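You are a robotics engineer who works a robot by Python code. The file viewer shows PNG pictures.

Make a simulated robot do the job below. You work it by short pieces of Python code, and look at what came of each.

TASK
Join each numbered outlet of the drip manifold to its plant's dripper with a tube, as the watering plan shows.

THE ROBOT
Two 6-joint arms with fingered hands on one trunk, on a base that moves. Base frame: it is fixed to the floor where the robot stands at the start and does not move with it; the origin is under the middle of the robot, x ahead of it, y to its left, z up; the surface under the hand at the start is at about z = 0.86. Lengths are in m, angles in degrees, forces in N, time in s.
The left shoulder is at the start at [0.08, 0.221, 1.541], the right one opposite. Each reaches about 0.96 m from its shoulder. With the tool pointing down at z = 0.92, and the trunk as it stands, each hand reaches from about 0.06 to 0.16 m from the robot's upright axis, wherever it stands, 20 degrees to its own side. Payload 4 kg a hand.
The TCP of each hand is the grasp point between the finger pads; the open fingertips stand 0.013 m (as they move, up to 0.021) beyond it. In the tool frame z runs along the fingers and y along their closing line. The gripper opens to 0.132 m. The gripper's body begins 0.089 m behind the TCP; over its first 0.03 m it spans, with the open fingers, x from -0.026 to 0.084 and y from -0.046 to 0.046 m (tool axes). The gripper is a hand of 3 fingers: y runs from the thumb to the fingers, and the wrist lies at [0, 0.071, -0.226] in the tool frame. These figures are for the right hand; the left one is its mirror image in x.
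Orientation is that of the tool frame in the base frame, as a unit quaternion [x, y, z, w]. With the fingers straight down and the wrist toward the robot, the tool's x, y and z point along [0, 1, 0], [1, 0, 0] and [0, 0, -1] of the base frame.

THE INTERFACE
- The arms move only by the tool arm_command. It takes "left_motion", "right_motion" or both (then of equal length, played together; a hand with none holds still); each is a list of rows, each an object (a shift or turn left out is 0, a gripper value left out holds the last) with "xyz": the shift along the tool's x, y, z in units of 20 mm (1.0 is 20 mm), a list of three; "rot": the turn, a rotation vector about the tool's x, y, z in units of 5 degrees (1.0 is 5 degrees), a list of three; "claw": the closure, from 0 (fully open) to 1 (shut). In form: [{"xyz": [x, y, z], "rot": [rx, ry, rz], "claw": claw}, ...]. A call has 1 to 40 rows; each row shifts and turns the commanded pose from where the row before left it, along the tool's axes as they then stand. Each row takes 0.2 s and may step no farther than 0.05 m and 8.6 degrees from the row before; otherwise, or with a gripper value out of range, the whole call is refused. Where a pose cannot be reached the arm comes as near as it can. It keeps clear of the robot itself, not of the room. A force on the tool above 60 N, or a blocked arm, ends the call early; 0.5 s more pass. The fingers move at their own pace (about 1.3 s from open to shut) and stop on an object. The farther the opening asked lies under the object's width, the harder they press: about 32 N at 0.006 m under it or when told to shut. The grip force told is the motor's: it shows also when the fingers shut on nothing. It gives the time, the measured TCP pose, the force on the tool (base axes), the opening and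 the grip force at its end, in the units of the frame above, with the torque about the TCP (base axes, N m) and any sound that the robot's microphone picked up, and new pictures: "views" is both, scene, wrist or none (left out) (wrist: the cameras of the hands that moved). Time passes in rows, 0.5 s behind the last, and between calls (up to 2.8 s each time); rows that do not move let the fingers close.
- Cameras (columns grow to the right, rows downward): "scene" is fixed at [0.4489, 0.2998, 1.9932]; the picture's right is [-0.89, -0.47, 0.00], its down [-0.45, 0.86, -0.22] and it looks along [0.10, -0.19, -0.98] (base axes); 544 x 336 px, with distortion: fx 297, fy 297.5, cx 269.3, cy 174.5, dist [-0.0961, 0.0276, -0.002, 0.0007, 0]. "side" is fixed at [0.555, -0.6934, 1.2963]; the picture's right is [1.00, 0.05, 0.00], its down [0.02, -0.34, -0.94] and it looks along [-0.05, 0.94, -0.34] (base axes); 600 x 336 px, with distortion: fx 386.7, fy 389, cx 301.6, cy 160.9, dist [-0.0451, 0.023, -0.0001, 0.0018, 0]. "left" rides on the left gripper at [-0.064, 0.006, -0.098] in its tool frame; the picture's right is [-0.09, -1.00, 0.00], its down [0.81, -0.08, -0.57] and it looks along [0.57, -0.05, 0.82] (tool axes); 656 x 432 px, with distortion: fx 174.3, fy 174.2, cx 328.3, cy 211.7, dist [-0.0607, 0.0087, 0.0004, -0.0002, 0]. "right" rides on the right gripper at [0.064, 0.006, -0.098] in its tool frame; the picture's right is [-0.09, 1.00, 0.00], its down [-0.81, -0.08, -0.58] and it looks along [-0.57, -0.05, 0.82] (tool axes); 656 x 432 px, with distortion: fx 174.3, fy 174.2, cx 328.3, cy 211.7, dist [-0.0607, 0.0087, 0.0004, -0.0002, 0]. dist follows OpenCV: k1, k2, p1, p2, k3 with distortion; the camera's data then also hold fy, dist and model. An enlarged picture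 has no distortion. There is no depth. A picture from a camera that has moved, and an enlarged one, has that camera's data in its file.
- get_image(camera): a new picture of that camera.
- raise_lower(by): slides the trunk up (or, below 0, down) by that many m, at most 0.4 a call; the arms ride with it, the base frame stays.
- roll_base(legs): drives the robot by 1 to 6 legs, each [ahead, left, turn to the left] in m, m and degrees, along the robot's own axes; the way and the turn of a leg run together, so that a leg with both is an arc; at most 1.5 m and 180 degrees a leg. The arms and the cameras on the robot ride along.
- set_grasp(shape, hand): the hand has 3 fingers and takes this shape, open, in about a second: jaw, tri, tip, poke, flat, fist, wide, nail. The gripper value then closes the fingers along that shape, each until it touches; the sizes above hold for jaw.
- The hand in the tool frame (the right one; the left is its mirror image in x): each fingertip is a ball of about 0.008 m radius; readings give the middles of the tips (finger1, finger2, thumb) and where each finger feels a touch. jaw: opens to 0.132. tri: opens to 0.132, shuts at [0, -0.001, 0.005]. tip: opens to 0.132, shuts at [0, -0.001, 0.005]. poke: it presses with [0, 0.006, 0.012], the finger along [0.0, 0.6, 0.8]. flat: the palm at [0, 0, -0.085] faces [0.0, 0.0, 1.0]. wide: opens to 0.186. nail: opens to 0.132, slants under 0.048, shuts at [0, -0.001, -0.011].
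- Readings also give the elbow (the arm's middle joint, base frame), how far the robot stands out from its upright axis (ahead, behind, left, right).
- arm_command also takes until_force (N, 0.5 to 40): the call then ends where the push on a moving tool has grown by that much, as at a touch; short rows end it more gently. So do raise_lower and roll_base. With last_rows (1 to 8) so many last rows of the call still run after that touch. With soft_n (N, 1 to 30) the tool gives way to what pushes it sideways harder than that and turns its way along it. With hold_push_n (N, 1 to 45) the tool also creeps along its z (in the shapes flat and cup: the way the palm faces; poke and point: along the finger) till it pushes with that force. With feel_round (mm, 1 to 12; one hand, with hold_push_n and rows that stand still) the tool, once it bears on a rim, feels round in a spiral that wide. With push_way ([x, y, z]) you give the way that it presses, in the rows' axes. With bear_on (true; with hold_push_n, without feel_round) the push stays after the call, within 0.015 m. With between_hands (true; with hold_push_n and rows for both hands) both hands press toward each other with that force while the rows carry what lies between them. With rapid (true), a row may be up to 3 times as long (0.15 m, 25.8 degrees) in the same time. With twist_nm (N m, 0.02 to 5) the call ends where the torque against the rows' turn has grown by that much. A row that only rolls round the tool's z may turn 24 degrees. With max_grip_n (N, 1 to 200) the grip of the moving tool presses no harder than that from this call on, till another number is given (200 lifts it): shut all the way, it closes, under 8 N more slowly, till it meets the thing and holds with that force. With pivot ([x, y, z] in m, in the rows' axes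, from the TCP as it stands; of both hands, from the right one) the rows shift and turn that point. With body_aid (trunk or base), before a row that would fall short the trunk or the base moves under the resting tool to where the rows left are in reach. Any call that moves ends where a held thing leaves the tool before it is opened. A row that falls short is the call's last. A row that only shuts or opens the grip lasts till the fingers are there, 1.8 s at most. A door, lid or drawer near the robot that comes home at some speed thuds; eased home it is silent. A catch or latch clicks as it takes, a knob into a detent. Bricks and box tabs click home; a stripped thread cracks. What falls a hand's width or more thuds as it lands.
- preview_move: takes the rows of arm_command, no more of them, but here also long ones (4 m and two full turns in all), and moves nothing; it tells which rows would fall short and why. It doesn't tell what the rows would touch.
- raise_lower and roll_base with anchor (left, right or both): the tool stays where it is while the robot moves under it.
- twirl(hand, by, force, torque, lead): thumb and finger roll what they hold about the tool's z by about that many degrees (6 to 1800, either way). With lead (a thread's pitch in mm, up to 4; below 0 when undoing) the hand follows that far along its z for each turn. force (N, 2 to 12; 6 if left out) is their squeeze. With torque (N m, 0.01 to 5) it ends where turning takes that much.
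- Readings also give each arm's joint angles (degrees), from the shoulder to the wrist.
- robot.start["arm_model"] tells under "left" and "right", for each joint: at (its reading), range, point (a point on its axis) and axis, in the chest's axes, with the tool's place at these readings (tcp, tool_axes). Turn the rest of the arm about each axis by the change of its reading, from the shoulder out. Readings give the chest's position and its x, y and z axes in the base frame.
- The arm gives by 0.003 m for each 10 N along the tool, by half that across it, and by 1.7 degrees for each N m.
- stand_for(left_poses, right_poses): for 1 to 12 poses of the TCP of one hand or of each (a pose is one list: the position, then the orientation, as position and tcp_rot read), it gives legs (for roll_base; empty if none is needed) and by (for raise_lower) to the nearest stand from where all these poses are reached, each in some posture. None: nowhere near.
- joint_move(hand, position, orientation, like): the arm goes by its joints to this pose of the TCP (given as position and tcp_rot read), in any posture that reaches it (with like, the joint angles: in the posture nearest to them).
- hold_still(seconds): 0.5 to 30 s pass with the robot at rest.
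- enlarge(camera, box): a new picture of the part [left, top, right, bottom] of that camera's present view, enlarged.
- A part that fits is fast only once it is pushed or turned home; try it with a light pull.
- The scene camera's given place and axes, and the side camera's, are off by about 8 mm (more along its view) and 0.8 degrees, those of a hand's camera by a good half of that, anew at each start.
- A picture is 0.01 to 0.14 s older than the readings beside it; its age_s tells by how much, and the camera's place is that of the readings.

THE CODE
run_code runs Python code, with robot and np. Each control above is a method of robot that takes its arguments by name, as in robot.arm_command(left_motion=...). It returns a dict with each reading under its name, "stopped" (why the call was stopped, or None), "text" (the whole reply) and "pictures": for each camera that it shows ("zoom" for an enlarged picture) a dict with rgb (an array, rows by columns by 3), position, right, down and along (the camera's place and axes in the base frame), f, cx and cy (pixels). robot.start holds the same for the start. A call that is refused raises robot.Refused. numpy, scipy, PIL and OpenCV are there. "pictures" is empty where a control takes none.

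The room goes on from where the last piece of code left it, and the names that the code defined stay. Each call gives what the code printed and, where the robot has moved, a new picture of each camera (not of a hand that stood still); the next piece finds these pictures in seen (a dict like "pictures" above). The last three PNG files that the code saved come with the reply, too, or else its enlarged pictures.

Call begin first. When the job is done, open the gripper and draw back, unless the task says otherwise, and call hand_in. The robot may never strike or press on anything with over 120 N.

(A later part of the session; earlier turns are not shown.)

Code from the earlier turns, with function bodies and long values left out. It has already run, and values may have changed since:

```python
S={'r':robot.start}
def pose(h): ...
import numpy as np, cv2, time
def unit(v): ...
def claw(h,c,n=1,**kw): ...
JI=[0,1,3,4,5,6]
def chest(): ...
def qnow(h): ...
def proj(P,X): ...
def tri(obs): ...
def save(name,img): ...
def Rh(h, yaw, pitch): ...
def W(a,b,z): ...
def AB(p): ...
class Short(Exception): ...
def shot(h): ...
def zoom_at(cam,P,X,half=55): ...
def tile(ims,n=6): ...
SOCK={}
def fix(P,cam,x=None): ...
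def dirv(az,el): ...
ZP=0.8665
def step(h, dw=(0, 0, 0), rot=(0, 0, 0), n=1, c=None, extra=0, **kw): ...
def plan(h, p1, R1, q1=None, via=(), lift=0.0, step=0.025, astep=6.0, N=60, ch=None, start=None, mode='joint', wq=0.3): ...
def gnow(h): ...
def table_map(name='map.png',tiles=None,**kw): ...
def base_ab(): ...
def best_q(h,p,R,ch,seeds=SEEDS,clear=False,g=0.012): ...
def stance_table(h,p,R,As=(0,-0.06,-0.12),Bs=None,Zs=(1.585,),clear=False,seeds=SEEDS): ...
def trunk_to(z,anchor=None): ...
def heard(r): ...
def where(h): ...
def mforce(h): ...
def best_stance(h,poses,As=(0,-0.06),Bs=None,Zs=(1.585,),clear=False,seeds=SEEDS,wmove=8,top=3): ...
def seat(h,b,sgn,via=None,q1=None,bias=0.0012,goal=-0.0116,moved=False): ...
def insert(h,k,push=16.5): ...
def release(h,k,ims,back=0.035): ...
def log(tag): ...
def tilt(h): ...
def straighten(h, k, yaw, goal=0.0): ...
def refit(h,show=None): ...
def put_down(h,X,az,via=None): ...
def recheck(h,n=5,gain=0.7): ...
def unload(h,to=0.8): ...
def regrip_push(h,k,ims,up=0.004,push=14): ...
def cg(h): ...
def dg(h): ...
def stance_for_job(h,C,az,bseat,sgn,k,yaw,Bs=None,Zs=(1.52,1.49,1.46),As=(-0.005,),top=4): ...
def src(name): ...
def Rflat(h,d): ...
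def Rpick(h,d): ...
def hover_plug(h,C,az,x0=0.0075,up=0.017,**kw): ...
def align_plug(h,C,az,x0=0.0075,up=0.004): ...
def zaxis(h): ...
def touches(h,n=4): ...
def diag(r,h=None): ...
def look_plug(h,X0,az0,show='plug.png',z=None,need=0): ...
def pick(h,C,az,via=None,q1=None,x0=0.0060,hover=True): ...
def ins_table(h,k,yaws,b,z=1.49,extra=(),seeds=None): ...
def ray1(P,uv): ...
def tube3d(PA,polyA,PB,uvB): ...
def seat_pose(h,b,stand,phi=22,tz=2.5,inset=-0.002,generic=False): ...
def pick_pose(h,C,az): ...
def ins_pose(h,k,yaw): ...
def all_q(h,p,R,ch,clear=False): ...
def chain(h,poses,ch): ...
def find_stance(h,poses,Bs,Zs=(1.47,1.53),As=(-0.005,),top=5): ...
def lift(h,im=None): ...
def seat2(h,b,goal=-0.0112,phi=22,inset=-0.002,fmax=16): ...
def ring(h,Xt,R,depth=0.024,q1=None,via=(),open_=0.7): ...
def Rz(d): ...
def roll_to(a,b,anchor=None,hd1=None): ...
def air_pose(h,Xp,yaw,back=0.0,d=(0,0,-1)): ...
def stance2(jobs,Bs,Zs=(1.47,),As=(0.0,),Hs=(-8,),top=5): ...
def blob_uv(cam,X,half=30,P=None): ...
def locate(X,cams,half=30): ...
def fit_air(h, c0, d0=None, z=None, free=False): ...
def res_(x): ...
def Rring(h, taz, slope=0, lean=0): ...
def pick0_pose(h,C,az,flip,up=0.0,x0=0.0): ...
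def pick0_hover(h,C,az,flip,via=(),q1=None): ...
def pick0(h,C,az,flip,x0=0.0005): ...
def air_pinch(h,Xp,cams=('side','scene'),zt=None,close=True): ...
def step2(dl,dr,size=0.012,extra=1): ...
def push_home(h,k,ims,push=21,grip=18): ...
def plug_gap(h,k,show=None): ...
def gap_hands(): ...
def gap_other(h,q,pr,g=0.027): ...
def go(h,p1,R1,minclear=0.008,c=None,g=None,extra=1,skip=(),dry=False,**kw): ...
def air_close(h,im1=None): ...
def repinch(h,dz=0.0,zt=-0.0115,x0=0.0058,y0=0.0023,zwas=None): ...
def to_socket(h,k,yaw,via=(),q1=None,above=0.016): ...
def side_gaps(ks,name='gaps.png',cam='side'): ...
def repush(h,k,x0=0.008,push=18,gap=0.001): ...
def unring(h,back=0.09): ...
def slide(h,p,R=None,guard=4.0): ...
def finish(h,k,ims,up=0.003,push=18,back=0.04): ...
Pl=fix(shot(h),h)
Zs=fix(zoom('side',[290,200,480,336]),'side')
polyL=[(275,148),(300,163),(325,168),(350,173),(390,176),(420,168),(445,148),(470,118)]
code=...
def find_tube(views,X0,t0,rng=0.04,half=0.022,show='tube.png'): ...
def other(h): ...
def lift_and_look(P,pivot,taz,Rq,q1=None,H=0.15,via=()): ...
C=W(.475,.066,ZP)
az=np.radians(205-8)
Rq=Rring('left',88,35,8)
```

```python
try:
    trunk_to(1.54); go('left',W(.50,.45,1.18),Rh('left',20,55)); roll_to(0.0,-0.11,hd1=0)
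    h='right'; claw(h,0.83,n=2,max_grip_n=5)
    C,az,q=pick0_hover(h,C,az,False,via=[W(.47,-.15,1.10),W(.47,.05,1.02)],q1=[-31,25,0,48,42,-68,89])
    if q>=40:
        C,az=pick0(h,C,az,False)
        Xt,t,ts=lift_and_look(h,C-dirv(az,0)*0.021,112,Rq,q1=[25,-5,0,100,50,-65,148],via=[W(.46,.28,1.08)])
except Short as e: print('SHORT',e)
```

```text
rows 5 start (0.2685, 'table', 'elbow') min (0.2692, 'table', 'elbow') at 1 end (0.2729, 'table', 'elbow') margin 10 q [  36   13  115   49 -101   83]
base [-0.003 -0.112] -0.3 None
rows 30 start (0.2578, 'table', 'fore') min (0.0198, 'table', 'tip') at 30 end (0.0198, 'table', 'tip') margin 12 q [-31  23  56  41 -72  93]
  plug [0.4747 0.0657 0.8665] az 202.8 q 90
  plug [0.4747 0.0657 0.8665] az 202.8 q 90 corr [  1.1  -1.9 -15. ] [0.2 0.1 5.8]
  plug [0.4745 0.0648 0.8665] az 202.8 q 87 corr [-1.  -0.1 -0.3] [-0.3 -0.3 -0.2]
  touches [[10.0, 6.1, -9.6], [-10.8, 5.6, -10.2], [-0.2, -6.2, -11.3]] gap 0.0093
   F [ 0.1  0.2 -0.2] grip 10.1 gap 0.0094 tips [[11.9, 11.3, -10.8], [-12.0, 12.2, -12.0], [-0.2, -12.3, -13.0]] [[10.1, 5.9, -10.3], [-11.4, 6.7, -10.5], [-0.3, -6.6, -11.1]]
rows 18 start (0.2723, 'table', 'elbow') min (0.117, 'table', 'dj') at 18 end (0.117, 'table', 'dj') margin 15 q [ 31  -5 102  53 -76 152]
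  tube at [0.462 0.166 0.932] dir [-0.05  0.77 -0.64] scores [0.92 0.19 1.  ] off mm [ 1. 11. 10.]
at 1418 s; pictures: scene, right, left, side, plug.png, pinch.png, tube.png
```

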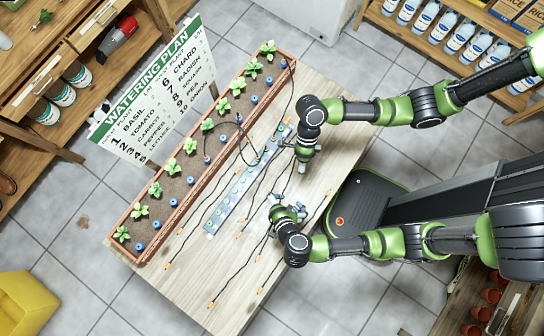

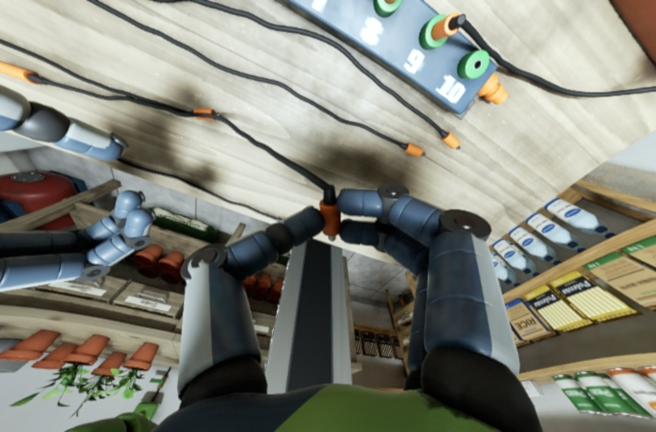

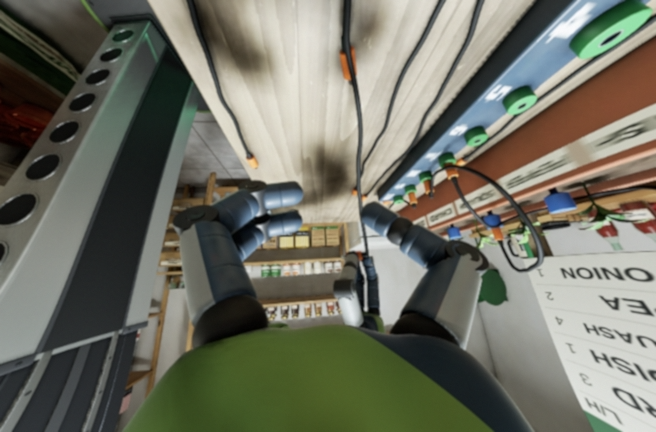

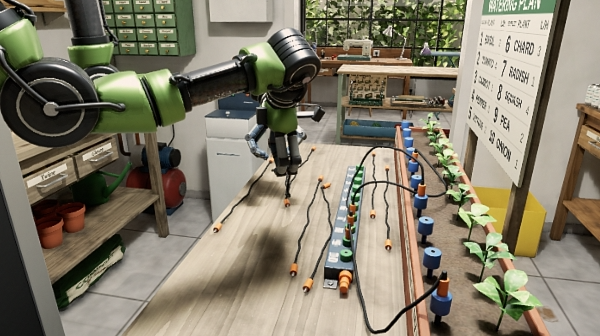

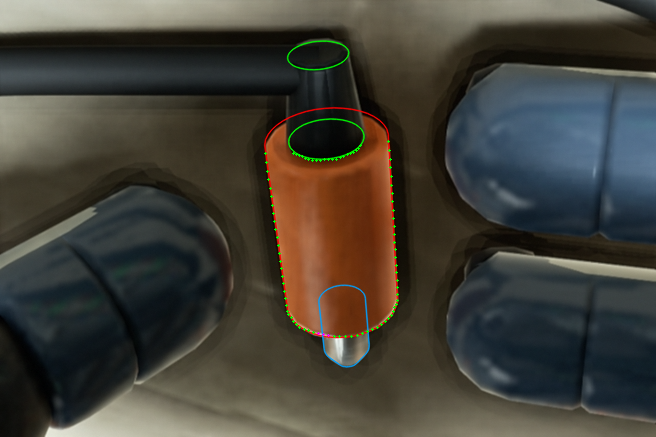

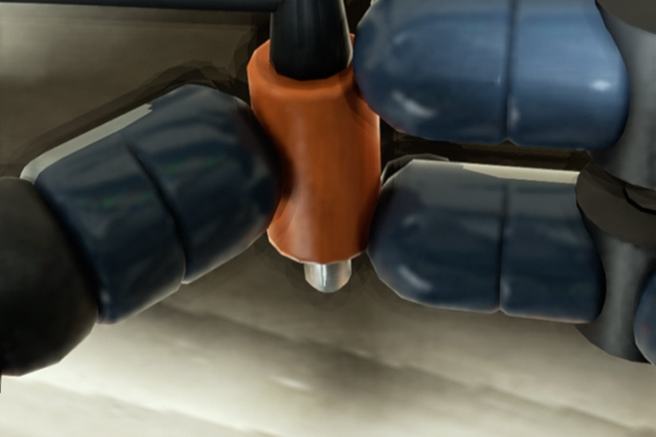

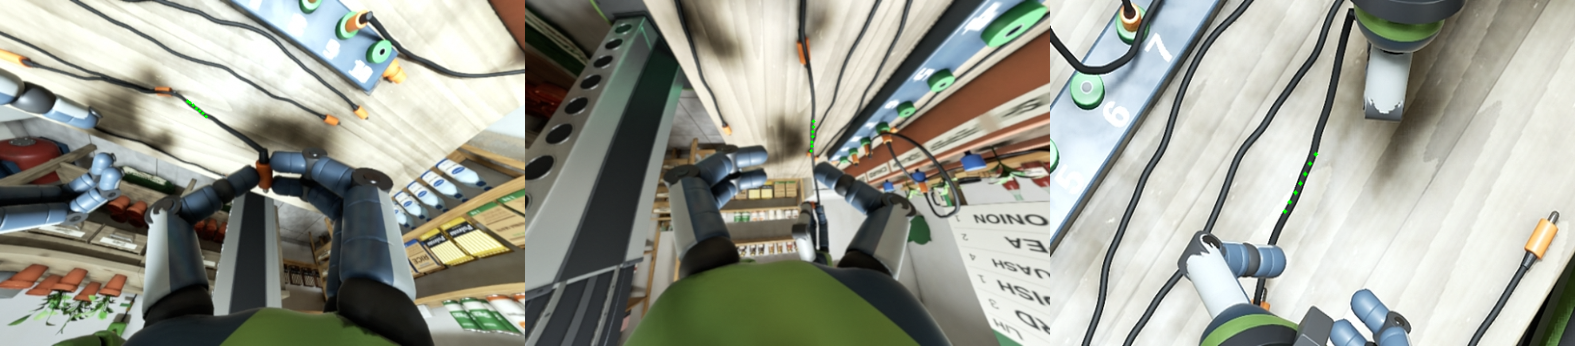

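```python
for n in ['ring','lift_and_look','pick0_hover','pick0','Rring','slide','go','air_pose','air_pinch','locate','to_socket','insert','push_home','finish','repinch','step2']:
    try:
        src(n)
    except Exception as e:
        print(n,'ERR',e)
print(where.__doc__)
where()
```

```text
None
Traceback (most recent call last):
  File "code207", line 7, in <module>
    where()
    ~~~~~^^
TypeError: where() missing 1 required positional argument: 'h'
at 1418 s; pictures: none, as the robot has not moved
```

```python
print(np.round(AB(Xt),3), np.round(AB(pose('left')[0]),3), np.round(AB(pose('right')[0]),3))
ring('left',Xt,Rq,depth=0.026)
diag(S['r'],'left')
go('left',W(.46,.22,1.03),Rring('left',85,20,10),step=.012)
diag(S['r'],'left'); diag(S['r'],'right')
```

```text
[0.462 0.166 0.932] [0.419 0.215 0.991] [0.47  0.078 1.012]
rows 3 start (0.1165, 'table', 'dj') min (0.0851, 'table', 'dj') at 3 end (0.0851, 'table', 'dj') margin 20 q [ 23  -2  94  52 -67 152]
rows 6 start (0.0862, 'table', 'dj') min (0.0365, 'table', 'dj') at 6 end (0.0365, 'table', 'dj') margin 21 q [ 18  -3  87  55 -58 148]
   F [-0.   0.1 -0.1] grip 5.3 gap 0.0 tips [[-12.0, 3.2, -12.1], [12.2, 5.3, -12.6], [0.0, -4.8, -13.2]] [[-11.3, 5.0, -13.5], [11.6, 6.8, -12.1], [1.2, -5.7, -13.3]]
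rows 12 start (0.0376, 'table', 'dj') min (0.0477, 'table', 'dj') at 1 end (0.1608, 'table', 'dj') margin 18 q [ 22  -3 110  41 -73 154]
   F [-0.   0.1 -0.1] grip 4.9 gap 0.0 tips [[-12.0, 3.2, -12.1], [12.2, 5.3, -12.6], [0.0, -4.8, -13.2]] [[-11.3, 5.0, -13.5], [11.6, 6.8, -12.1], [1.2, -5.7, -13.3]]
   F [-0.   0.1 -0.1] grip 9.9 gap 0.0083 tips [[12.2, 10.4, -11.3], [-12.5, 11.4, -11.2], [-0.2, -12.3, -13.0]] [[9.4, 5.0, -10.2], [-11.5, 5.0, -10.4], [0.1, -6.7, -9.7]]
at 1426 s; pictures: scene, left, side
```

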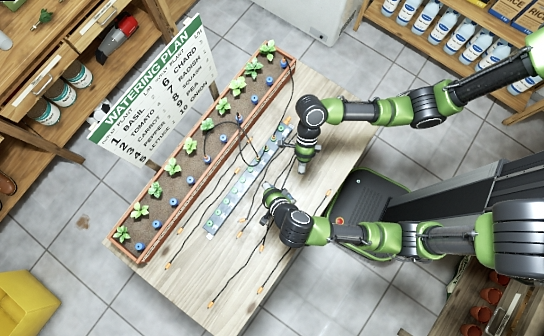

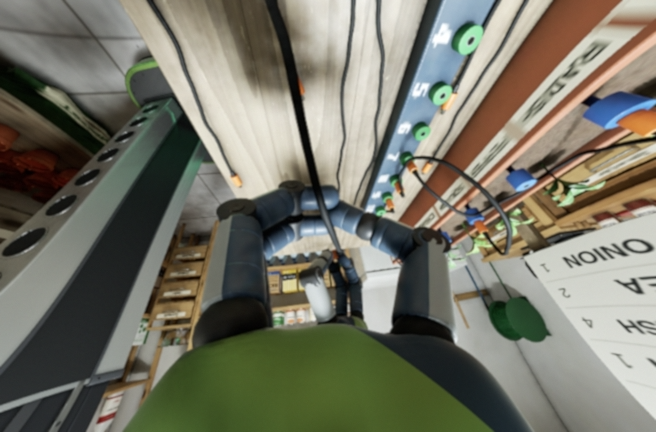

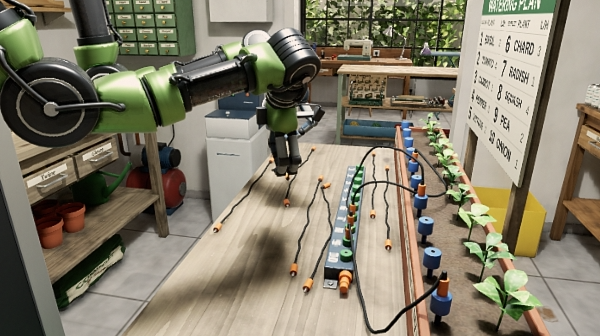

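```python
claw('right',0.75,n=4)
p,R=pose('right')
step('right',[0,0,0.03],n=3); step('right',W(0,-0.06,0.04),n=4)
go('right',W(.54,-.30,1.14),Rh('right',-15,50))
go('left',W(.47,.27,1.14),Rring('left',80,10,15),step=.012)
go('left',W(.48,.27,1.25),Rring('left',75,0,20),step=.012)
diag(S['r'],'left')
```

```text
rows 15 start (0.1809, 'po9', 'dj') min (0.1892, 'po9', 'tip') at 1 end (0.2317, 'pd10', 'tip') margin 9 q [ 15 -10 132  41 -84  85]
rows 12 start (0.1614, 'table', 'dj') min (0.1704, 'table', 'dj') at 1 end (0.267, 'pd5', 'dj') margin 18 q [ 26   4 121  40 -85 153]
rows 10 start (0.2665, 'pd5', 'dj') min (0.2689, 'table', 'elbow') at 10 end (0.2689, 'table', 'elbow') margin 15 q [ 25  13 132  40 -94 154]
   F [-0.   0.  -0.2] grip 5.1 gap 0.0 tips [[-12.0, 3.2, -12.1], [12.2, 5.3, -12.6], [0.0, -4.8, -13.2]] [[-11.3, 5.0, -13.5], [11.6, 6.8, -12.1], [1.2, -5.7, -13.3]]
at 1442 s; pictures: scene, right, left, side
```

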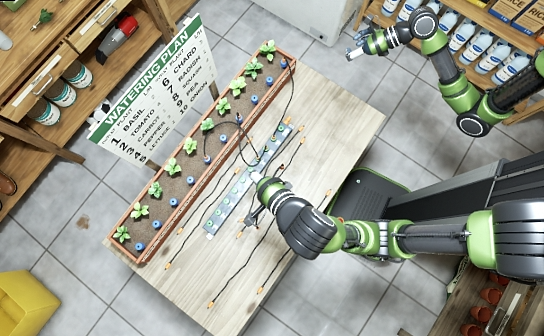

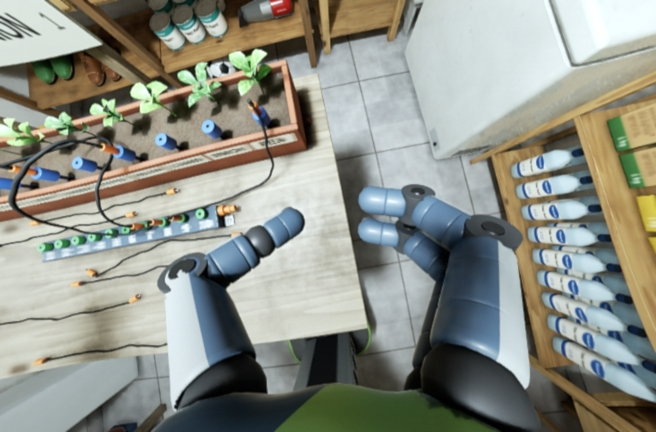

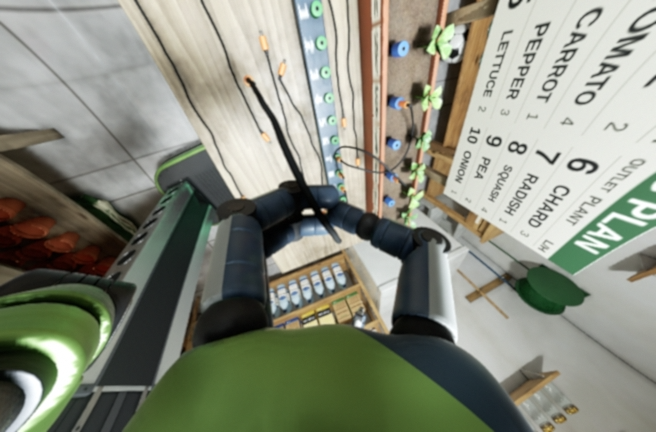

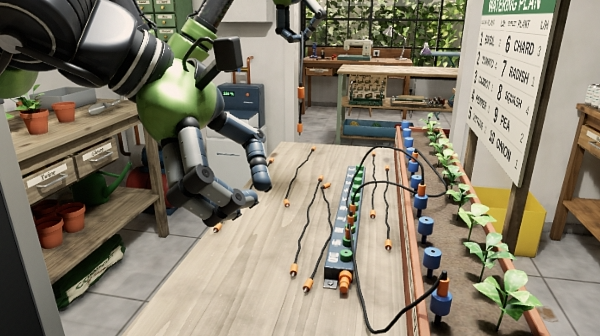

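```python
import linecache,os
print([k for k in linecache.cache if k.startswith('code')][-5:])
print(sorted(os.listdir('.'))[:100])
print(base_ab(), S['r']['chest position'])
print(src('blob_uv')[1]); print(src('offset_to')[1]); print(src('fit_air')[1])
```

```text
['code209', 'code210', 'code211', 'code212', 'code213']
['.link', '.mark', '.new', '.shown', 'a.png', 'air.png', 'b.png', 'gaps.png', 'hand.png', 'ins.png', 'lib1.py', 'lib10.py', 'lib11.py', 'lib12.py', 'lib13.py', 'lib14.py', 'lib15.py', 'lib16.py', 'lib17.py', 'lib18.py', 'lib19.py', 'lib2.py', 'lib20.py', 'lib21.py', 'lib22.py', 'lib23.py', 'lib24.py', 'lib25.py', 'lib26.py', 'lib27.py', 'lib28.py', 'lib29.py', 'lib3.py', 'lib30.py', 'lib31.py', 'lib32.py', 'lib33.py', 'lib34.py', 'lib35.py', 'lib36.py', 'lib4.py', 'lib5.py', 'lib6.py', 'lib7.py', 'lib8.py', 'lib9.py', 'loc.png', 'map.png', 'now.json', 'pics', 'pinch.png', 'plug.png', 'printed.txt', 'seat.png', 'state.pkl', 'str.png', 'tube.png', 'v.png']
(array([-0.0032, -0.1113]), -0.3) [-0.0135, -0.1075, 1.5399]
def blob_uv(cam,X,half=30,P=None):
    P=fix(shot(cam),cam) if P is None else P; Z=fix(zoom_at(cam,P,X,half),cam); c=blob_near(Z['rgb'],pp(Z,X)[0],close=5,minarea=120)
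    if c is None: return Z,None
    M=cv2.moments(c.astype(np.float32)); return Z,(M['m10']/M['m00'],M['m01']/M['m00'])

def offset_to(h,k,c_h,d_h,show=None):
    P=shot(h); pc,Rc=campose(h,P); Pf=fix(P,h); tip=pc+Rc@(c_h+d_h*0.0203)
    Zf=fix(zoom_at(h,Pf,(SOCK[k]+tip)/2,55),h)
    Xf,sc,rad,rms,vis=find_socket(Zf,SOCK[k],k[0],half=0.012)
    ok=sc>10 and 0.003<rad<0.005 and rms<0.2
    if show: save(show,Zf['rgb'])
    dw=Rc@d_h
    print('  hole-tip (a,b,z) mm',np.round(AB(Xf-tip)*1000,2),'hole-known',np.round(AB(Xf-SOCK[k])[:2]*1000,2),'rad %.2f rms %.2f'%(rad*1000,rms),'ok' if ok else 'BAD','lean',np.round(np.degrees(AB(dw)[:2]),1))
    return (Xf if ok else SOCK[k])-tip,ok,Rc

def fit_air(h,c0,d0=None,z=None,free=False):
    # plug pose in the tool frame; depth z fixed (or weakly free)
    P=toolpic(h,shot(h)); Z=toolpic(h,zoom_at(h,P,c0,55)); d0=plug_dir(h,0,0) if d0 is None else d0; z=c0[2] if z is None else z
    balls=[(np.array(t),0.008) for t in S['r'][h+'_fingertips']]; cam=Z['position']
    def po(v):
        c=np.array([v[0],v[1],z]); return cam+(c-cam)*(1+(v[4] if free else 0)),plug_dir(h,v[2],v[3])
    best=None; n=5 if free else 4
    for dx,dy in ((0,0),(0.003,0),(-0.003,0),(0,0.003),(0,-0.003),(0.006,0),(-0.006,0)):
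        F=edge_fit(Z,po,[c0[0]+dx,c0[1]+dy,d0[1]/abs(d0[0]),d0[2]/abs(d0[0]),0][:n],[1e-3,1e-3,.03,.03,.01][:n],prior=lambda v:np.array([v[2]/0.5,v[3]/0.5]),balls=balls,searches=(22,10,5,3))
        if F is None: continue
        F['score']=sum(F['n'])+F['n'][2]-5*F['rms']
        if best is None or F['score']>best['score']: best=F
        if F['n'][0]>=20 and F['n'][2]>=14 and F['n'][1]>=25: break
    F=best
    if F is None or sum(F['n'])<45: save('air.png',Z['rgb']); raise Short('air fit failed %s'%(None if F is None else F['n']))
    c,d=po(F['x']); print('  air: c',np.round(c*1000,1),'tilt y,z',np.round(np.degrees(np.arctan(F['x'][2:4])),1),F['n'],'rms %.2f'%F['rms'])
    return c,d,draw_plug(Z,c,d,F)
at 1442 s; pictures: none, as the robot has not moved
```

```python
Ps=fix(shot('side'),'side'); Pl=fix(shot('left'),'left')
XL=np.array(tri([(Ps,(300,129)),(Pl,(250,80))])); print('long',np.round(AB(XL),3),'ring',np.round(AB(pose('left')[0]),3))
Z=zoom_at('side',Ps,XL+[0,0,0.06],70); save('a.png',Z['rgb'])
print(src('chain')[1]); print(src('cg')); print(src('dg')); print(np.round(AB(SOCK['o10']),4),np.round(AB(SOCK['d9']),4))
```

```text
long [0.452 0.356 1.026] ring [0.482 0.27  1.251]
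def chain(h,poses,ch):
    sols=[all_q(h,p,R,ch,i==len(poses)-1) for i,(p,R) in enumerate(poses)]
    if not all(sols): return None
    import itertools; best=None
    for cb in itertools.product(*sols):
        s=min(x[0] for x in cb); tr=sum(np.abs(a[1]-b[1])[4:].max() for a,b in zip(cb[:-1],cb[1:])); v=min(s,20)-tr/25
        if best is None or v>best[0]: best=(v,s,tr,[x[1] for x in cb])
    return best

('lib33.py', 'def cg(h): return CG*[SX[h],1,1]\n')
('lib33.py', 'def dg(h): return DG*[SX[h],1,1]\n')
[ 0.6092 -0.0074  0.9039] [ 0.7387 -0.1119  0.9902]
at 1443 s; pictures: a.png
```

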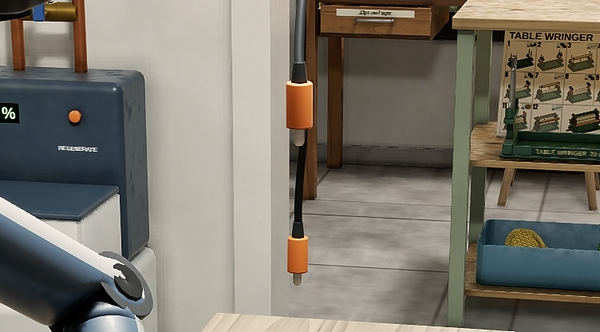

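```python
for yaw in (2,10,-6):
    print('yaw',yaw)
    o=stance2([('right',[air_pose('right',W(.61,-.01,1.03),yaw,back=.045),air_pose('right',W(.61,-.01,1.03),yaw), ins_pose('right','o10',yaw)]),('left',[(W(.56,-.08,1.255),Rring('left',55,0,38)),(W(.56,-.08,1.16),Rring('left',55,0,38))])], Bs=[-.25,-.2,-.15,-.11,-.05], Zs=[1.46,1.5,1.54], Hs=(0,),top=4)
```

```text
yaw 2
  v 10 s 11 | a 0.000 b -0.15 z 1.50 hd 0 [[[-34, -3, 84, -42, 11, 132], [-31, 3, 77, -51, 15, 140], [-31, 13, 46, -23, 28, 107]], [[-15, 13, 129, -151, 68, -18], [-15, 3, 122, -146, 54, -28]]]
  v 10 s 10 | a 0.000 b -0.20 z 1.50 hd 0 [[[-40, 3, 78, -14, 9, 104], [-36, 9, 70, -29, 12, 119], [-36, 21, 33, -11, 31, 96]], [[-7, 12, 130, 37, -71, 158], [-7, 3, 122, 42, -58, 146]]]
  v 9 s 9 | a 0.000 b -0.11 z 1.54 hd 0 [[[-29, -5, 79, -41, 20, 129], [-26, 2, 72, -46, 23, 134], [-26, 16, 32, -25, 40, 106]], [[-22, 9, 125, 24, -60, 163], [-22, 1, 117, 30, -45, 153]]]
  v 8 s 9 | a 0.000 b -0.15 z 1.46 hd 0 [[[-34, -4, 92, 102, -8, -12], [-31, 2, 86, 101, -11, -11], [-31, 8, 61, 146, -20, -61]], [[-15, 18, 131, -152, 74, -14], [-15, 7, 125, -148, 60, -23]]]
yaw 10
  v 10 s 11 | a 0.000 b -0.15 z 1.50 hd 0 [[[-28, -4, 85, 110, -23, -22], [-26, 3, 78, 110, -25, -22], [-26, 12, 47, 135, -34, -55]], [[-15, 13, 129, -151, 68, -18], [-15, 3, 122, -146, 54, -28]]]
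  v 10 s 10 | a 0.000 b -0.20 z 1.50 hd 0 [[[-34, 1, 80, -61, 18, 150], [-32, 8, 72, -61, 21, 150], [-32, 19, 36, -33, 34, 114]], [[-7, 12, 130, 37, -71, 158], [-7, 3, 122, 42, -58, 146]]]
  v 9 s 9 | a 0.000 b -0.11 z 1.54 hd 0 [[[-23, -5, 80, 117, -31, -31], [-21, 2, 72, 117, -33, -31], [-21, 16, 32, 138, -45, -62]], [[-22, 9, 125, 24, -60, 163], [-22, 1, 117, 30, -45, 153]]]
  v 9 s 9 | a 0.000 b -0.25 z 1.46 hd 0 [[[-40, 5, 82, 105, -11, -15], [-37, 12, 73, 109, -14, -20], [-37, 20, 43, 148, -25, -65]], [[1, 18, 131, 43, -79, 159], [1, 7, 125, 47, -67, 146]]]
yaw -6
  v 10 s 11 | a 0.000 b -0.15 z 1.50 hd 0 [[[-40, 0, 81, 34, 10, 57], [-35, 5, 75, 6, 10, 84], [-35, 15, 43, 3, 27, 85]], [[-15, 13, 129, -151, 68, -18], [-15, 3, 122, -146, 54, -28]]]
  v 8 s 9 | a 0.000 b -0.15 z 1.46 hd 0 [[[-40, -2, 90, 73, 6, 17], [-35, 3, 84, 23, 3, 67], [-35, 9, 59, 5, 17, 83]], [[-15, 18, 131, -152, 74, -14], [-15, 7, 125, -148, 60, -23]]]
  v 8 s 9 | a 0.000 b -0.11 z 1.54 hd 0 [[[-35, -3, 77, 4, 16, 86], [-31, 3, 71, -12, 17, 101], [-31, 18, 29, -5, 38, 91]], [[-22, 9, 125, 24, -60, 163], [-22, 1, 117, 30, -45, 153]]]
  v 8 s 8 | a 0.000 b -0.20 z 1.46 hd 0 [[[-44, 4, 83, 76, 11, 14], [-40, 9, 77, 57, 7, 33], [-40, 16, 49, 18, 21, 71]], [[-7, 17, 132, 36, -77, 162], [-7, 6, 126, 40, -63, 151]]]
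at 1443 s; pictures: none, as the robot has not moved
```

```python
go('left',W(.50,.05,1.27),Rring('left',62,0,32),step=.015)
roll_to(0,-.15,anchor='left',hd1=0); trunk_to(1.50,anchor='left')
go('left',W(.56,-.07,1.26),Rring('left',55,0,38),step=.012)
step('left',extra=6)
```

```text
rows 15 start (0.2687, 'table', 'elbow') min (0.2678, 'table', 'elbow') at 3 end (0.2733, 'table', 'elbow') margin 6 q [ -5   4 141  30 -77 162]
base [ 0.    -0.148] -0.0 None
rows 12 start (0.2282, 'table', 'elbow') min (0.2255, 'table', 'elbow') at 12 end (0.2255, 'table', 'elbow') margin 5 q [-15  12 131  29 -70 163]
at 1455 s; pictures: scene, right, left, side
```

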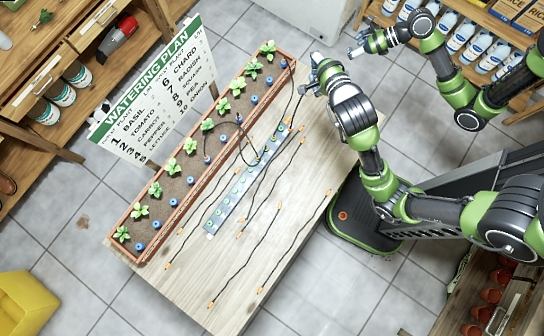

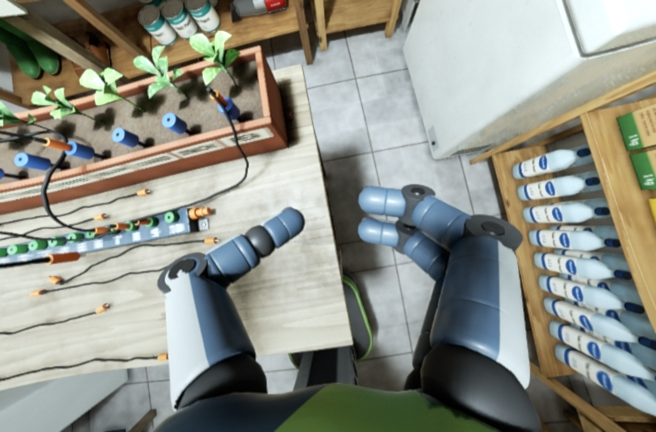

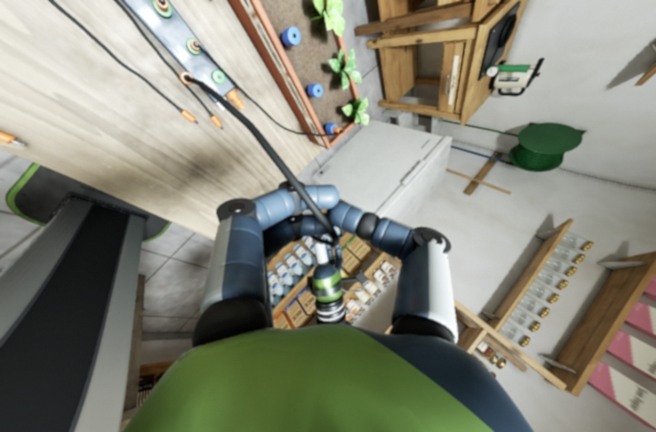

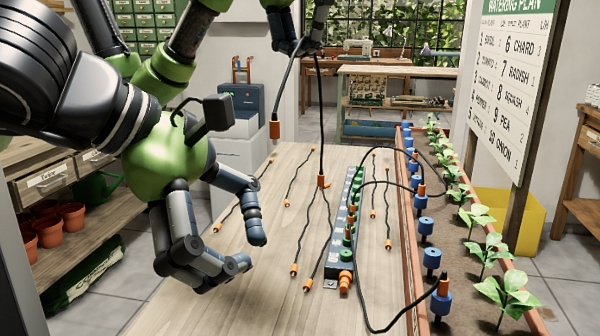

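```python
Ps=fix(shot('side'),'side'); Pr=fix(shot('right'),'right'); Pl=fix(shot('left'),'left')
XL=np.array(tri([(Ps,(321,181)),(Pr,(63,258)),(Pl,(185,77))])); XS=np.array(tri([(Ps,(275,129)),(Pr,(56,144))]))
print('long',np.round(AB(XL),3),'short',np.round(AB(XS),3),'ring',np.round(AB(pose('left')[0]),3))
XL=locate(XL,['side','right'],half=16)
```

```text
long [0.556 0.023 1.028] short [ 0.555 -0.298  1.202] ring [ 0.558 -0.069  1.26 ]
  located [0.5568 0.0359 1.0203] miss mm [0.8 0.8]
at 1455 s; pictures: loc.png
```

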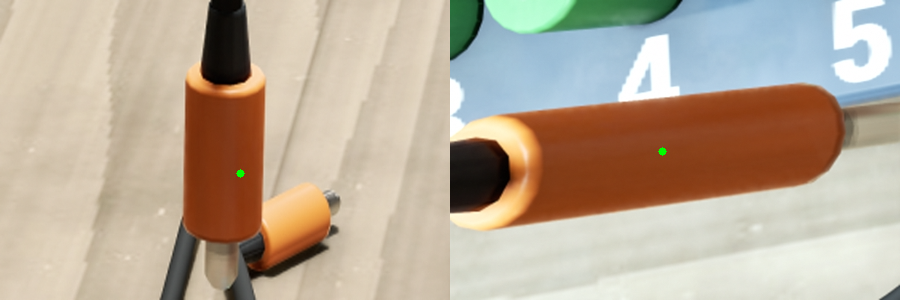

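```python
go('left',W(.61,-.095,1.265),Rring('left',55,0,38),step=.008); step('left',extra=8)
X=XL+W(.052,-.026,.005)
X=locate(X,['side','right'],half=16)
claw('right',0.7,n=2)
p,R=air_pose('right',X,2,back=.06)
print([ (round(s),np.round(q).astype(int).tolist()) for s,q in all_q('right',p,R,chest())], np.round(qnow('right')))
go('right',p,R,via=[W(.50,-.27,1.06),W(.52,-.08,1.035)],dry=True)
```

```text
rows 8 start (0.2274, 'table', 'elbow') min (0.2266, 'table', 'elbow') at 2 end (0.2291, 'table', 'elbow') margin 10 q [-17  19 121  28 -66 162]
  located [ 0.6091 -0.0086  1.0325] miss mm [0.6 0.6]
[(15, [-36, -5, 0, 87, -35, 10, 124]), (15, [-36, -5, 0, 87, 145, -10, -56])] [ 15. -10.   0. 132.  41. -84.  84.]
[ 0.547 -0.336  1.101] z [ 0.62 -0.16 -0.77] [ 15 -10 132  41 -84  84] (0.217, 'pd10', 'dj')
[ 0.534 -0.318  1.09 ] z [ 0.62 -0.21 -0.76] [  9 -14 133  35 -77  89] (0.2159, 'pd10', 'dj')
[ 0.522 -0.301  1.079] z [ 0.62 -0.25 -0.75] [  3 -18 134  28 -69  93] (0.2099, 'table', 'tip')
[ 0.509 -0.283  1.068] z [ 0.62 -0.28 -0.73] [ -4 -21 133  22 -62  98] (0.1989, 'table', 'tip')
[ 0.501 -0.264  1.059] z [ 0.64 -0.31 -0.7 ] [-11 -23 132  14 -55 104] (0.1895, 'table', 'tip')
[ 0.503 -0.241  1.056] z [ 0.67 -0.33 -0.67] [-17 -22 130   7 -51 111] (0.1857, 'table', 'tip')
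[ 0.506 -0.217  1.053] z [ 0.7  -0.33 -0.63] [-23 -21 127  -1 -46 116] (0.1818, 'table', 'tip')
[ 0.508 -0.193  1.05 ] z [ 0.74 -0.33 -0.58] [-28 -20 124  -8 -42 121] (0.1778, 'table', 'tip')
[ 0.511 -0.17   1.047] z [ 0.79 -0.32 -0.52] [-32 -19 121 -14 -38 124] (0.1737, 'table', 'tip')
[ 0.513 -0.146  1.044] z [ 0.83 -0.3  -0.46] [-35 -18 117 -19 -33 127] (0.1695, 'table', 'tip')
[ 0.516 -0.122  1.041] z [ 0.88 -0.25 -0.4 ] [-38 -17 114 -23 -28 128] (0.1652, 'manifold', 'dj')
[ 0.518 -0.099  1.037] z [ 0.92 -0.19 -0.33] [-39 -16 110 -25 -21 127] (0.1576, 'manifold', 'tip')
[ 0.52  -0.081  1.035] z [ 0.95 -0.14 -0.27] [-39 -15 106 -25 -16 125] (0.1489, 'po9', 'dj')
[ 0.529 -0.066  1.036] z [ 0.97 -0.1  -0.21] [-39 -14 103 -25 -10 122] (0.1384, 'po9', 'dj')
[ 0.542 -0.045  1.037] z [ 0.99 -0.05 -0.12] [-38 -11  97 -26  -2 120] (0.1253, 'po9', 'dj')
[ 0.555 -0.025  1.038] z [ 1.    0.   -0.04] [-37  -8  91 -30   6 121] (0.1123, 'po9', 'tip')
[ 0.561 -0.015  1.038] z [1.   0.03 0.  ] [-36  -6  88 -33  10 123] (0.1067, 'po9', 'tip')
rows 16 start (0.217, 'pd10', 'dj') min (0.1067, 'po9', 'tip') at 16 end (0.1067, 'po9', 'tip') margin 13 q [-36  -6  88 -33  10 123]
every row is in reach
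right fingertips at the last pose, as now bent (base frame): [[0.544, -0.12, 1.049], [0.544, -0.12, 1.025], [0.541, -0.063, 1.037]]
at 1460 s; pictures: scene, right, left, side, loc.png
```

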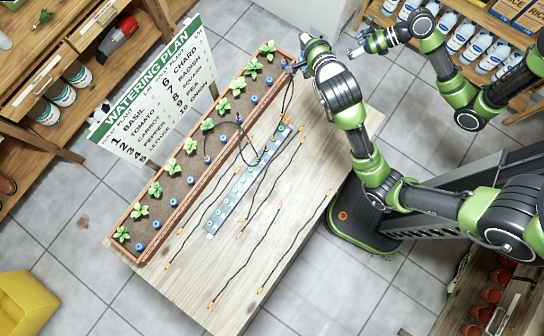

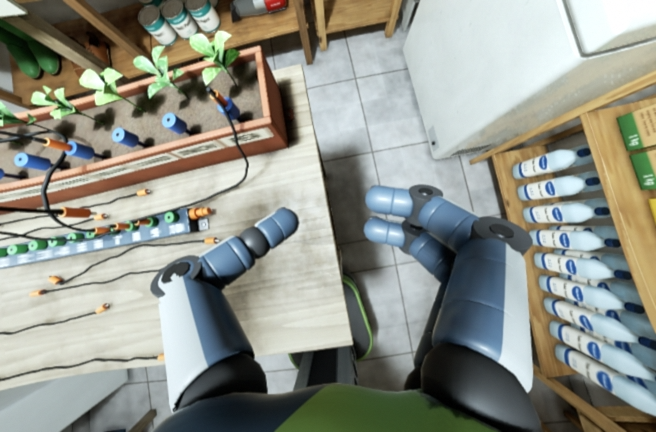

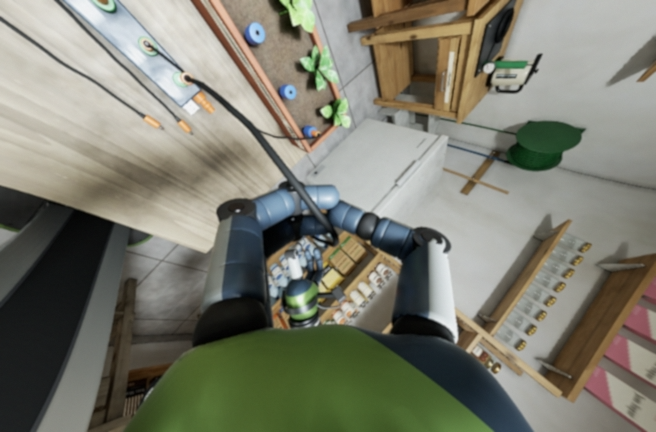

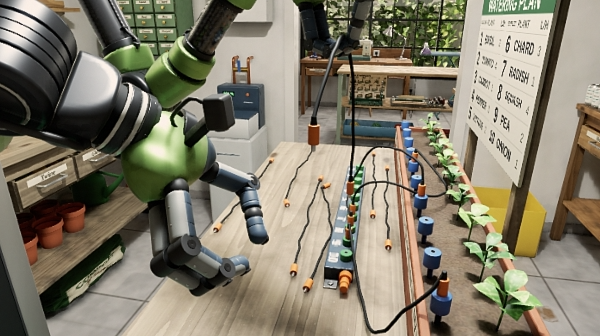

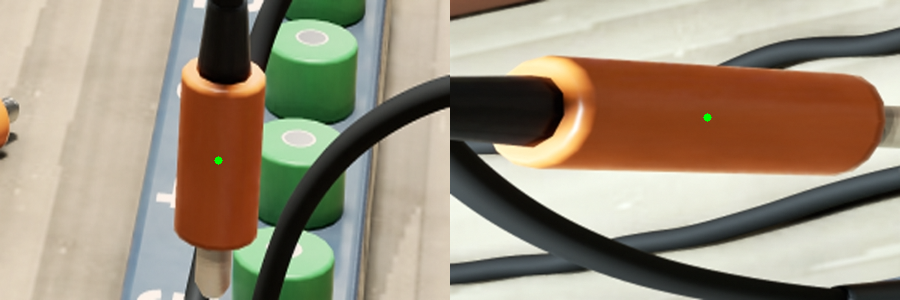

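```python
path,Q=plan('right',p,R,via=[W(.565,-.27,1.05),W(.565,-.12,1.02)])
for (pp_,RR),q in zip(path,Q): print(np.round(AB(pp_),3),np.round(AB(pp_+RR@[0.064,0.006,-0.098]),3),np.round(q[JI]).astype(int))
```

```text
[ 0.547 -0.336  1.101] [ 0.532 -0.34   1.217] [ 15 -10 132  41 -84  84]
[ 0.552 -0.318  1.087] [ 0.536 -0.32   1.203] [  9 -12 130  35 -76  89]
[ 0.557 -0.3    1.073] [ 0.539 -0.3    1.189] [  3 -12 128  28 -69  93]
[ 0.562 -0.282  1.06 ] [ 0.54  -0.279  1.175] [ -2 -13 126  22 -62  97]
[ 0.565 -0.263  1.049] [ 0.54  -0.257  1.163] [ -8 -13 123  16 -56 102]
[ 0.565 -0.241  1.044] [ 0.534 -0.232  1.157] [-13 -13 121   9 -50 107]
[ 0.565 -0.218  1.04 ] [ 0.528 -0.207  1.15 ] [-18 -13 118   2 -45 112]
[ 0.565 -0.195  1.035] [ 0.522 -0.183  1.143] [-23 -13 115  -4 -40 116]
[ 0.565 -0.173  1.031] [ 0.514 -0.161  1.136] [-26 -13 112 -10 -35 119]
[ 0.565 -0.15   1.026] [ 0.507 -0.139  1.127] [-29 -12 109 -14 -29 121]
[ 0.565 -0.128  1.022] [ 0.499 -0.12   1.118] [-32 -12 105 -18 -23 122]
[ 0.564 -0.105  1.023] [ 0.491 -0.101  1.114] [-33 -11 102 -20 -17 121]
[ 0.564 -0.088  1.026] [ 0.485 -0.088  1.112] [-34 -11 100 -22 -12 121]
[ 0.563 -0.071  1.028] [ 0.479 -0.076  1.11 ] [-35 -10  97 -23  -7 120]
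[ 0.562 -0.049  1.032] [ 0.473 -0.06   1.107] [-36  -9  94 -26   0 119]
[ 0.561 -0.026  1.036] [ 0.467 -0.045  1.104] [-36  -7  90 -30   6 121]
[ 0.561 -0.015  1.038] [ 0.465 -0.038  1.102] [-36  -6  88 -33  10 123]
at 1460 s; pictures: none, as the robot has not moved
```

```python
go('right',p,R,via=[W(.56,-.27,1.04),W(.555,-.12,1.01)])
step('right',extra=5)
X=locate(X,['side','right'],half=18)
go('right',*air_pose('right',X,2,back=.045))
c,d=air_pinch('right',X,cams=('side',))
```

```text
rows 16 start (0.217, 'pd10', 'dj') min (0.1067, 'po9', 'tip') at 16 end (0.1067, 'po9', 'tip') margin 17 q [-36  -6  88 -33  10 123]
  located [ 0.611  -0.0055  1.0301] miss mm [0. 0.]
rows 1 start (0.1045, 'po9', 'tip') min (0.0954, 'po9', 'tip') at 1 end (0.0954, 'po9', 'tip') margin 44 q [-35  -4  85 -39  11 128]
  located [ 0.6109 -0.007   1.0304] miss mm [0.7 0.7]
  air: c [-2.8  3.5 33.4] tilt y,z [-0.   2.9] [26, 40, 21] rms 0.54
  air: c [-3.3  3.5 34.2] tilt y,z [0.1 2.2] [26, 40, 21] rms 0.47
  air: c [ -5.1   3.1 -11.5] tilt y,z [-0.3  3.7] [25, 21, 20] rms 0.72
  air: c [-7.1  3.  -9.4] tilt y,z [-0.2  1.7] [27, 32, 21] rms 0.58
  size says dz [0.9 2.1]
  air: c [ -5.1   2.4 -11.5] tilt y,z [-4.8  6.4] [26, 25, 21] rms 0.75
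  light [[10.9, 4.9, -10.8], [-10.8, 5.9, -9.3], [-0.9, -6.0, -10.8]]
  touches [[11.0, 6.1, -11.8], [-10.9, 7.1, -11.0], [-0.8, -5.0, -11.7]] axis z -11.7 gap 0.0067
  air: c [ -5.8   0.6 -11.7] tilt y,z [-6.3  5.1] [24, 8, 21] rms 0.60
  air: c [ -6.4   0.5 -11.2] tilt y,z [-6.4  4.5] [25, 8, 21] rms 0.60
at 1479 s; pictures: scene, right, side, loc.png, air.png
```

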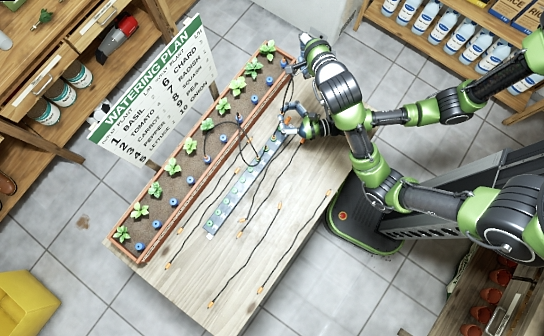

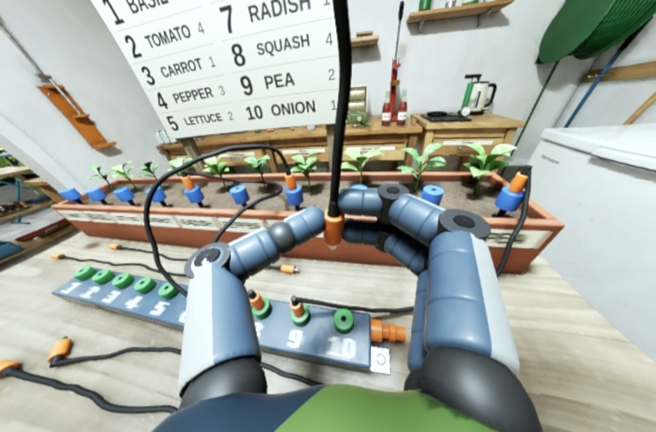

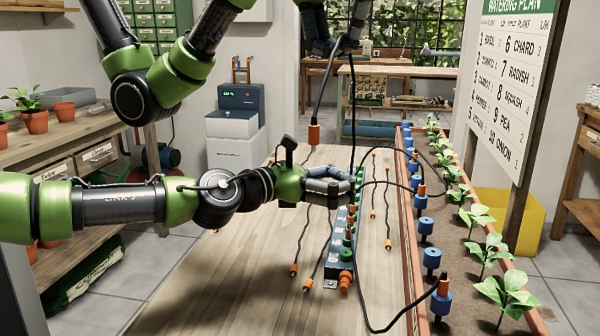

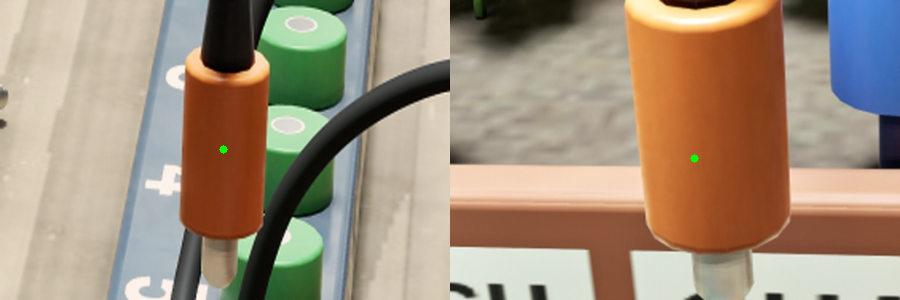

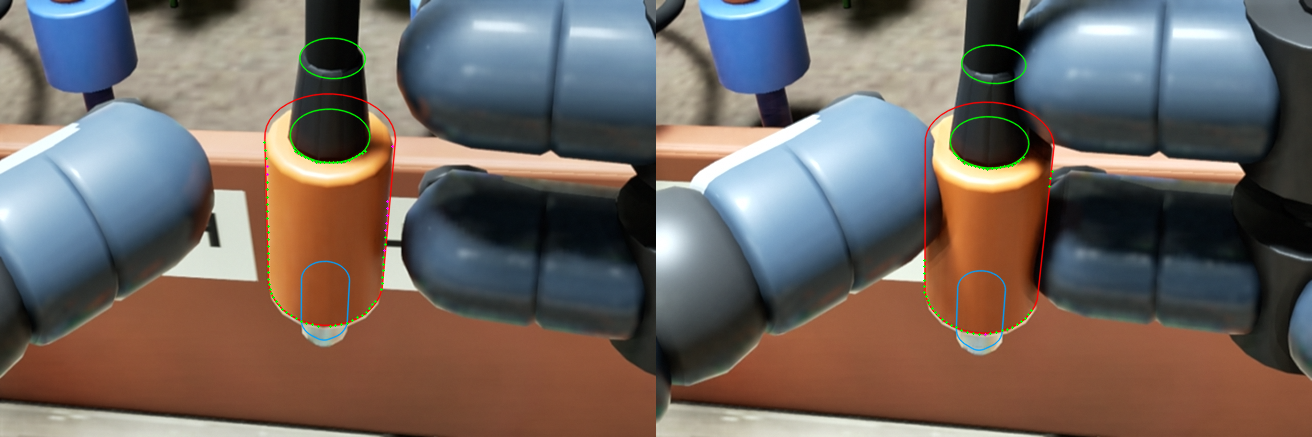

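```python
step2(np.array([0,0,-0.085]),np.array([0,0,-0.06]))
to_socket('right','o10',2)
ims=insert('right','o10')
```

```text
rows 4 start (0.0295, 'po9', 'dj') min (0.0087, 'po9', 'dj') at 3 end (0.0088, 'po9', 'dj') margin 49 q [-31   6  62 -38  18 123]
  air: c [ -6.3   0.6 -11.2] tilt y,z [-6.4  4.3] [25, 10, 21] rms 0.56
  hole-tip (a,b,z) mm [  0.     2.11 -16.01] hole-known [ 1.49 -0.49] rad 4.02 rms 0.02 ok lean [0.  0.4]
  hole-tip (a,b,z) mm [ 0.35  0.28 -8.58] hole-known [ 1.24 -0.87] rad 4.02 rms 0.03 ok lean [-0.1 -0.2]
  hole-tip (a,b,z) mm [ 7.3   1.1  -2.74] hole-known [7.93 0.64] rad 5.10 rms 0.55 BAD lean [-0.1 -0.4]
  first touch: depth 1.7 mm [0.0, -1.3, 1.2] [0.02, 0.02, 0.0] []
at 1489 s; pictures: scene, right, left, side, ins.png
```

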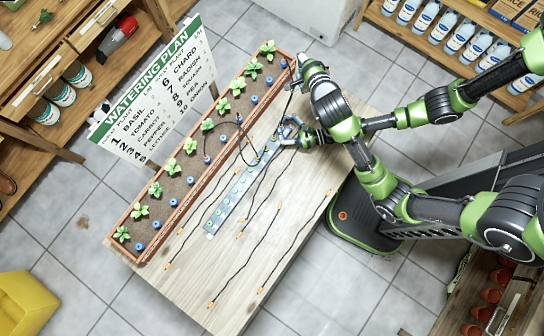

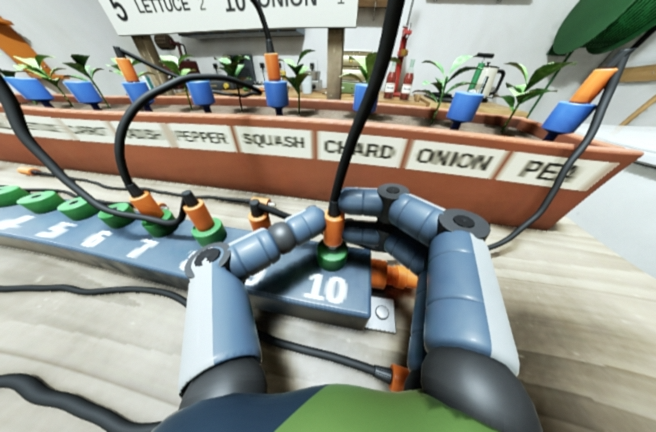

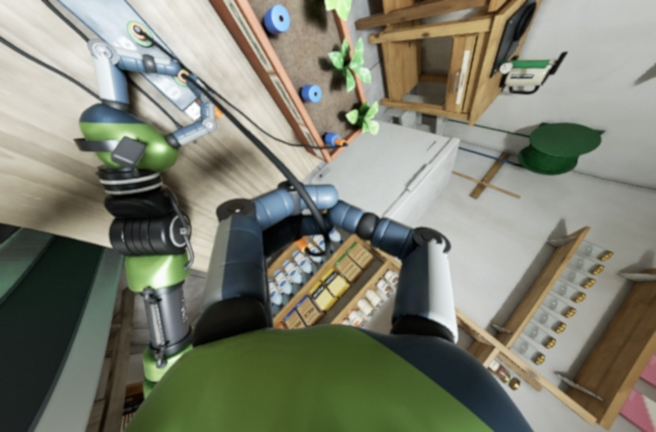

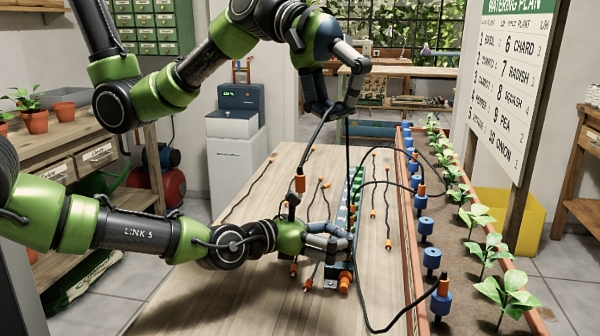

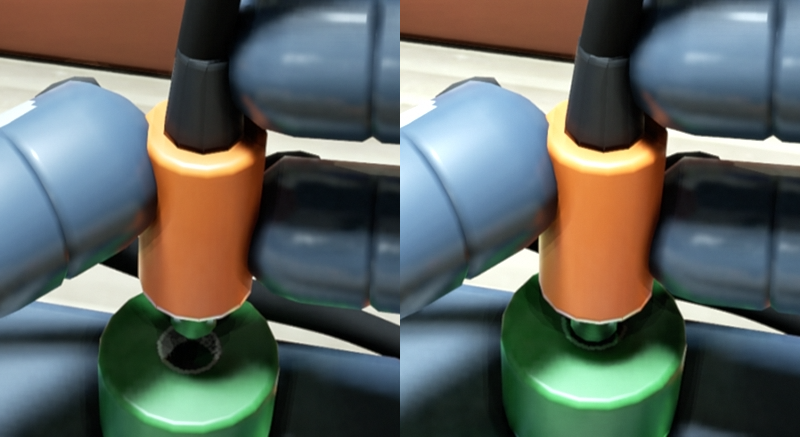

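```python
ok=push_home('right','o10',ims); print(ok)
if ok: finish('right','o10',ims)
```

```text
pushed: depth 10.3 mm [-1.9, -0.5, 3.1] [-0.02, 0.07, 0.0] ['heard: snap'] stopped in row 20 (right hand): the force on the tool changed by as mu
True
  pull [ 0.22  3.42 -2.92] []
  second push [] stopped in row 18 (right hand): the force on the tool change
  left at [4.95 1.16 2.  ]
  back None [0.1, 0.3, 0.6] []
at 1513 s; pictures: scene, right, side, ins.png
```

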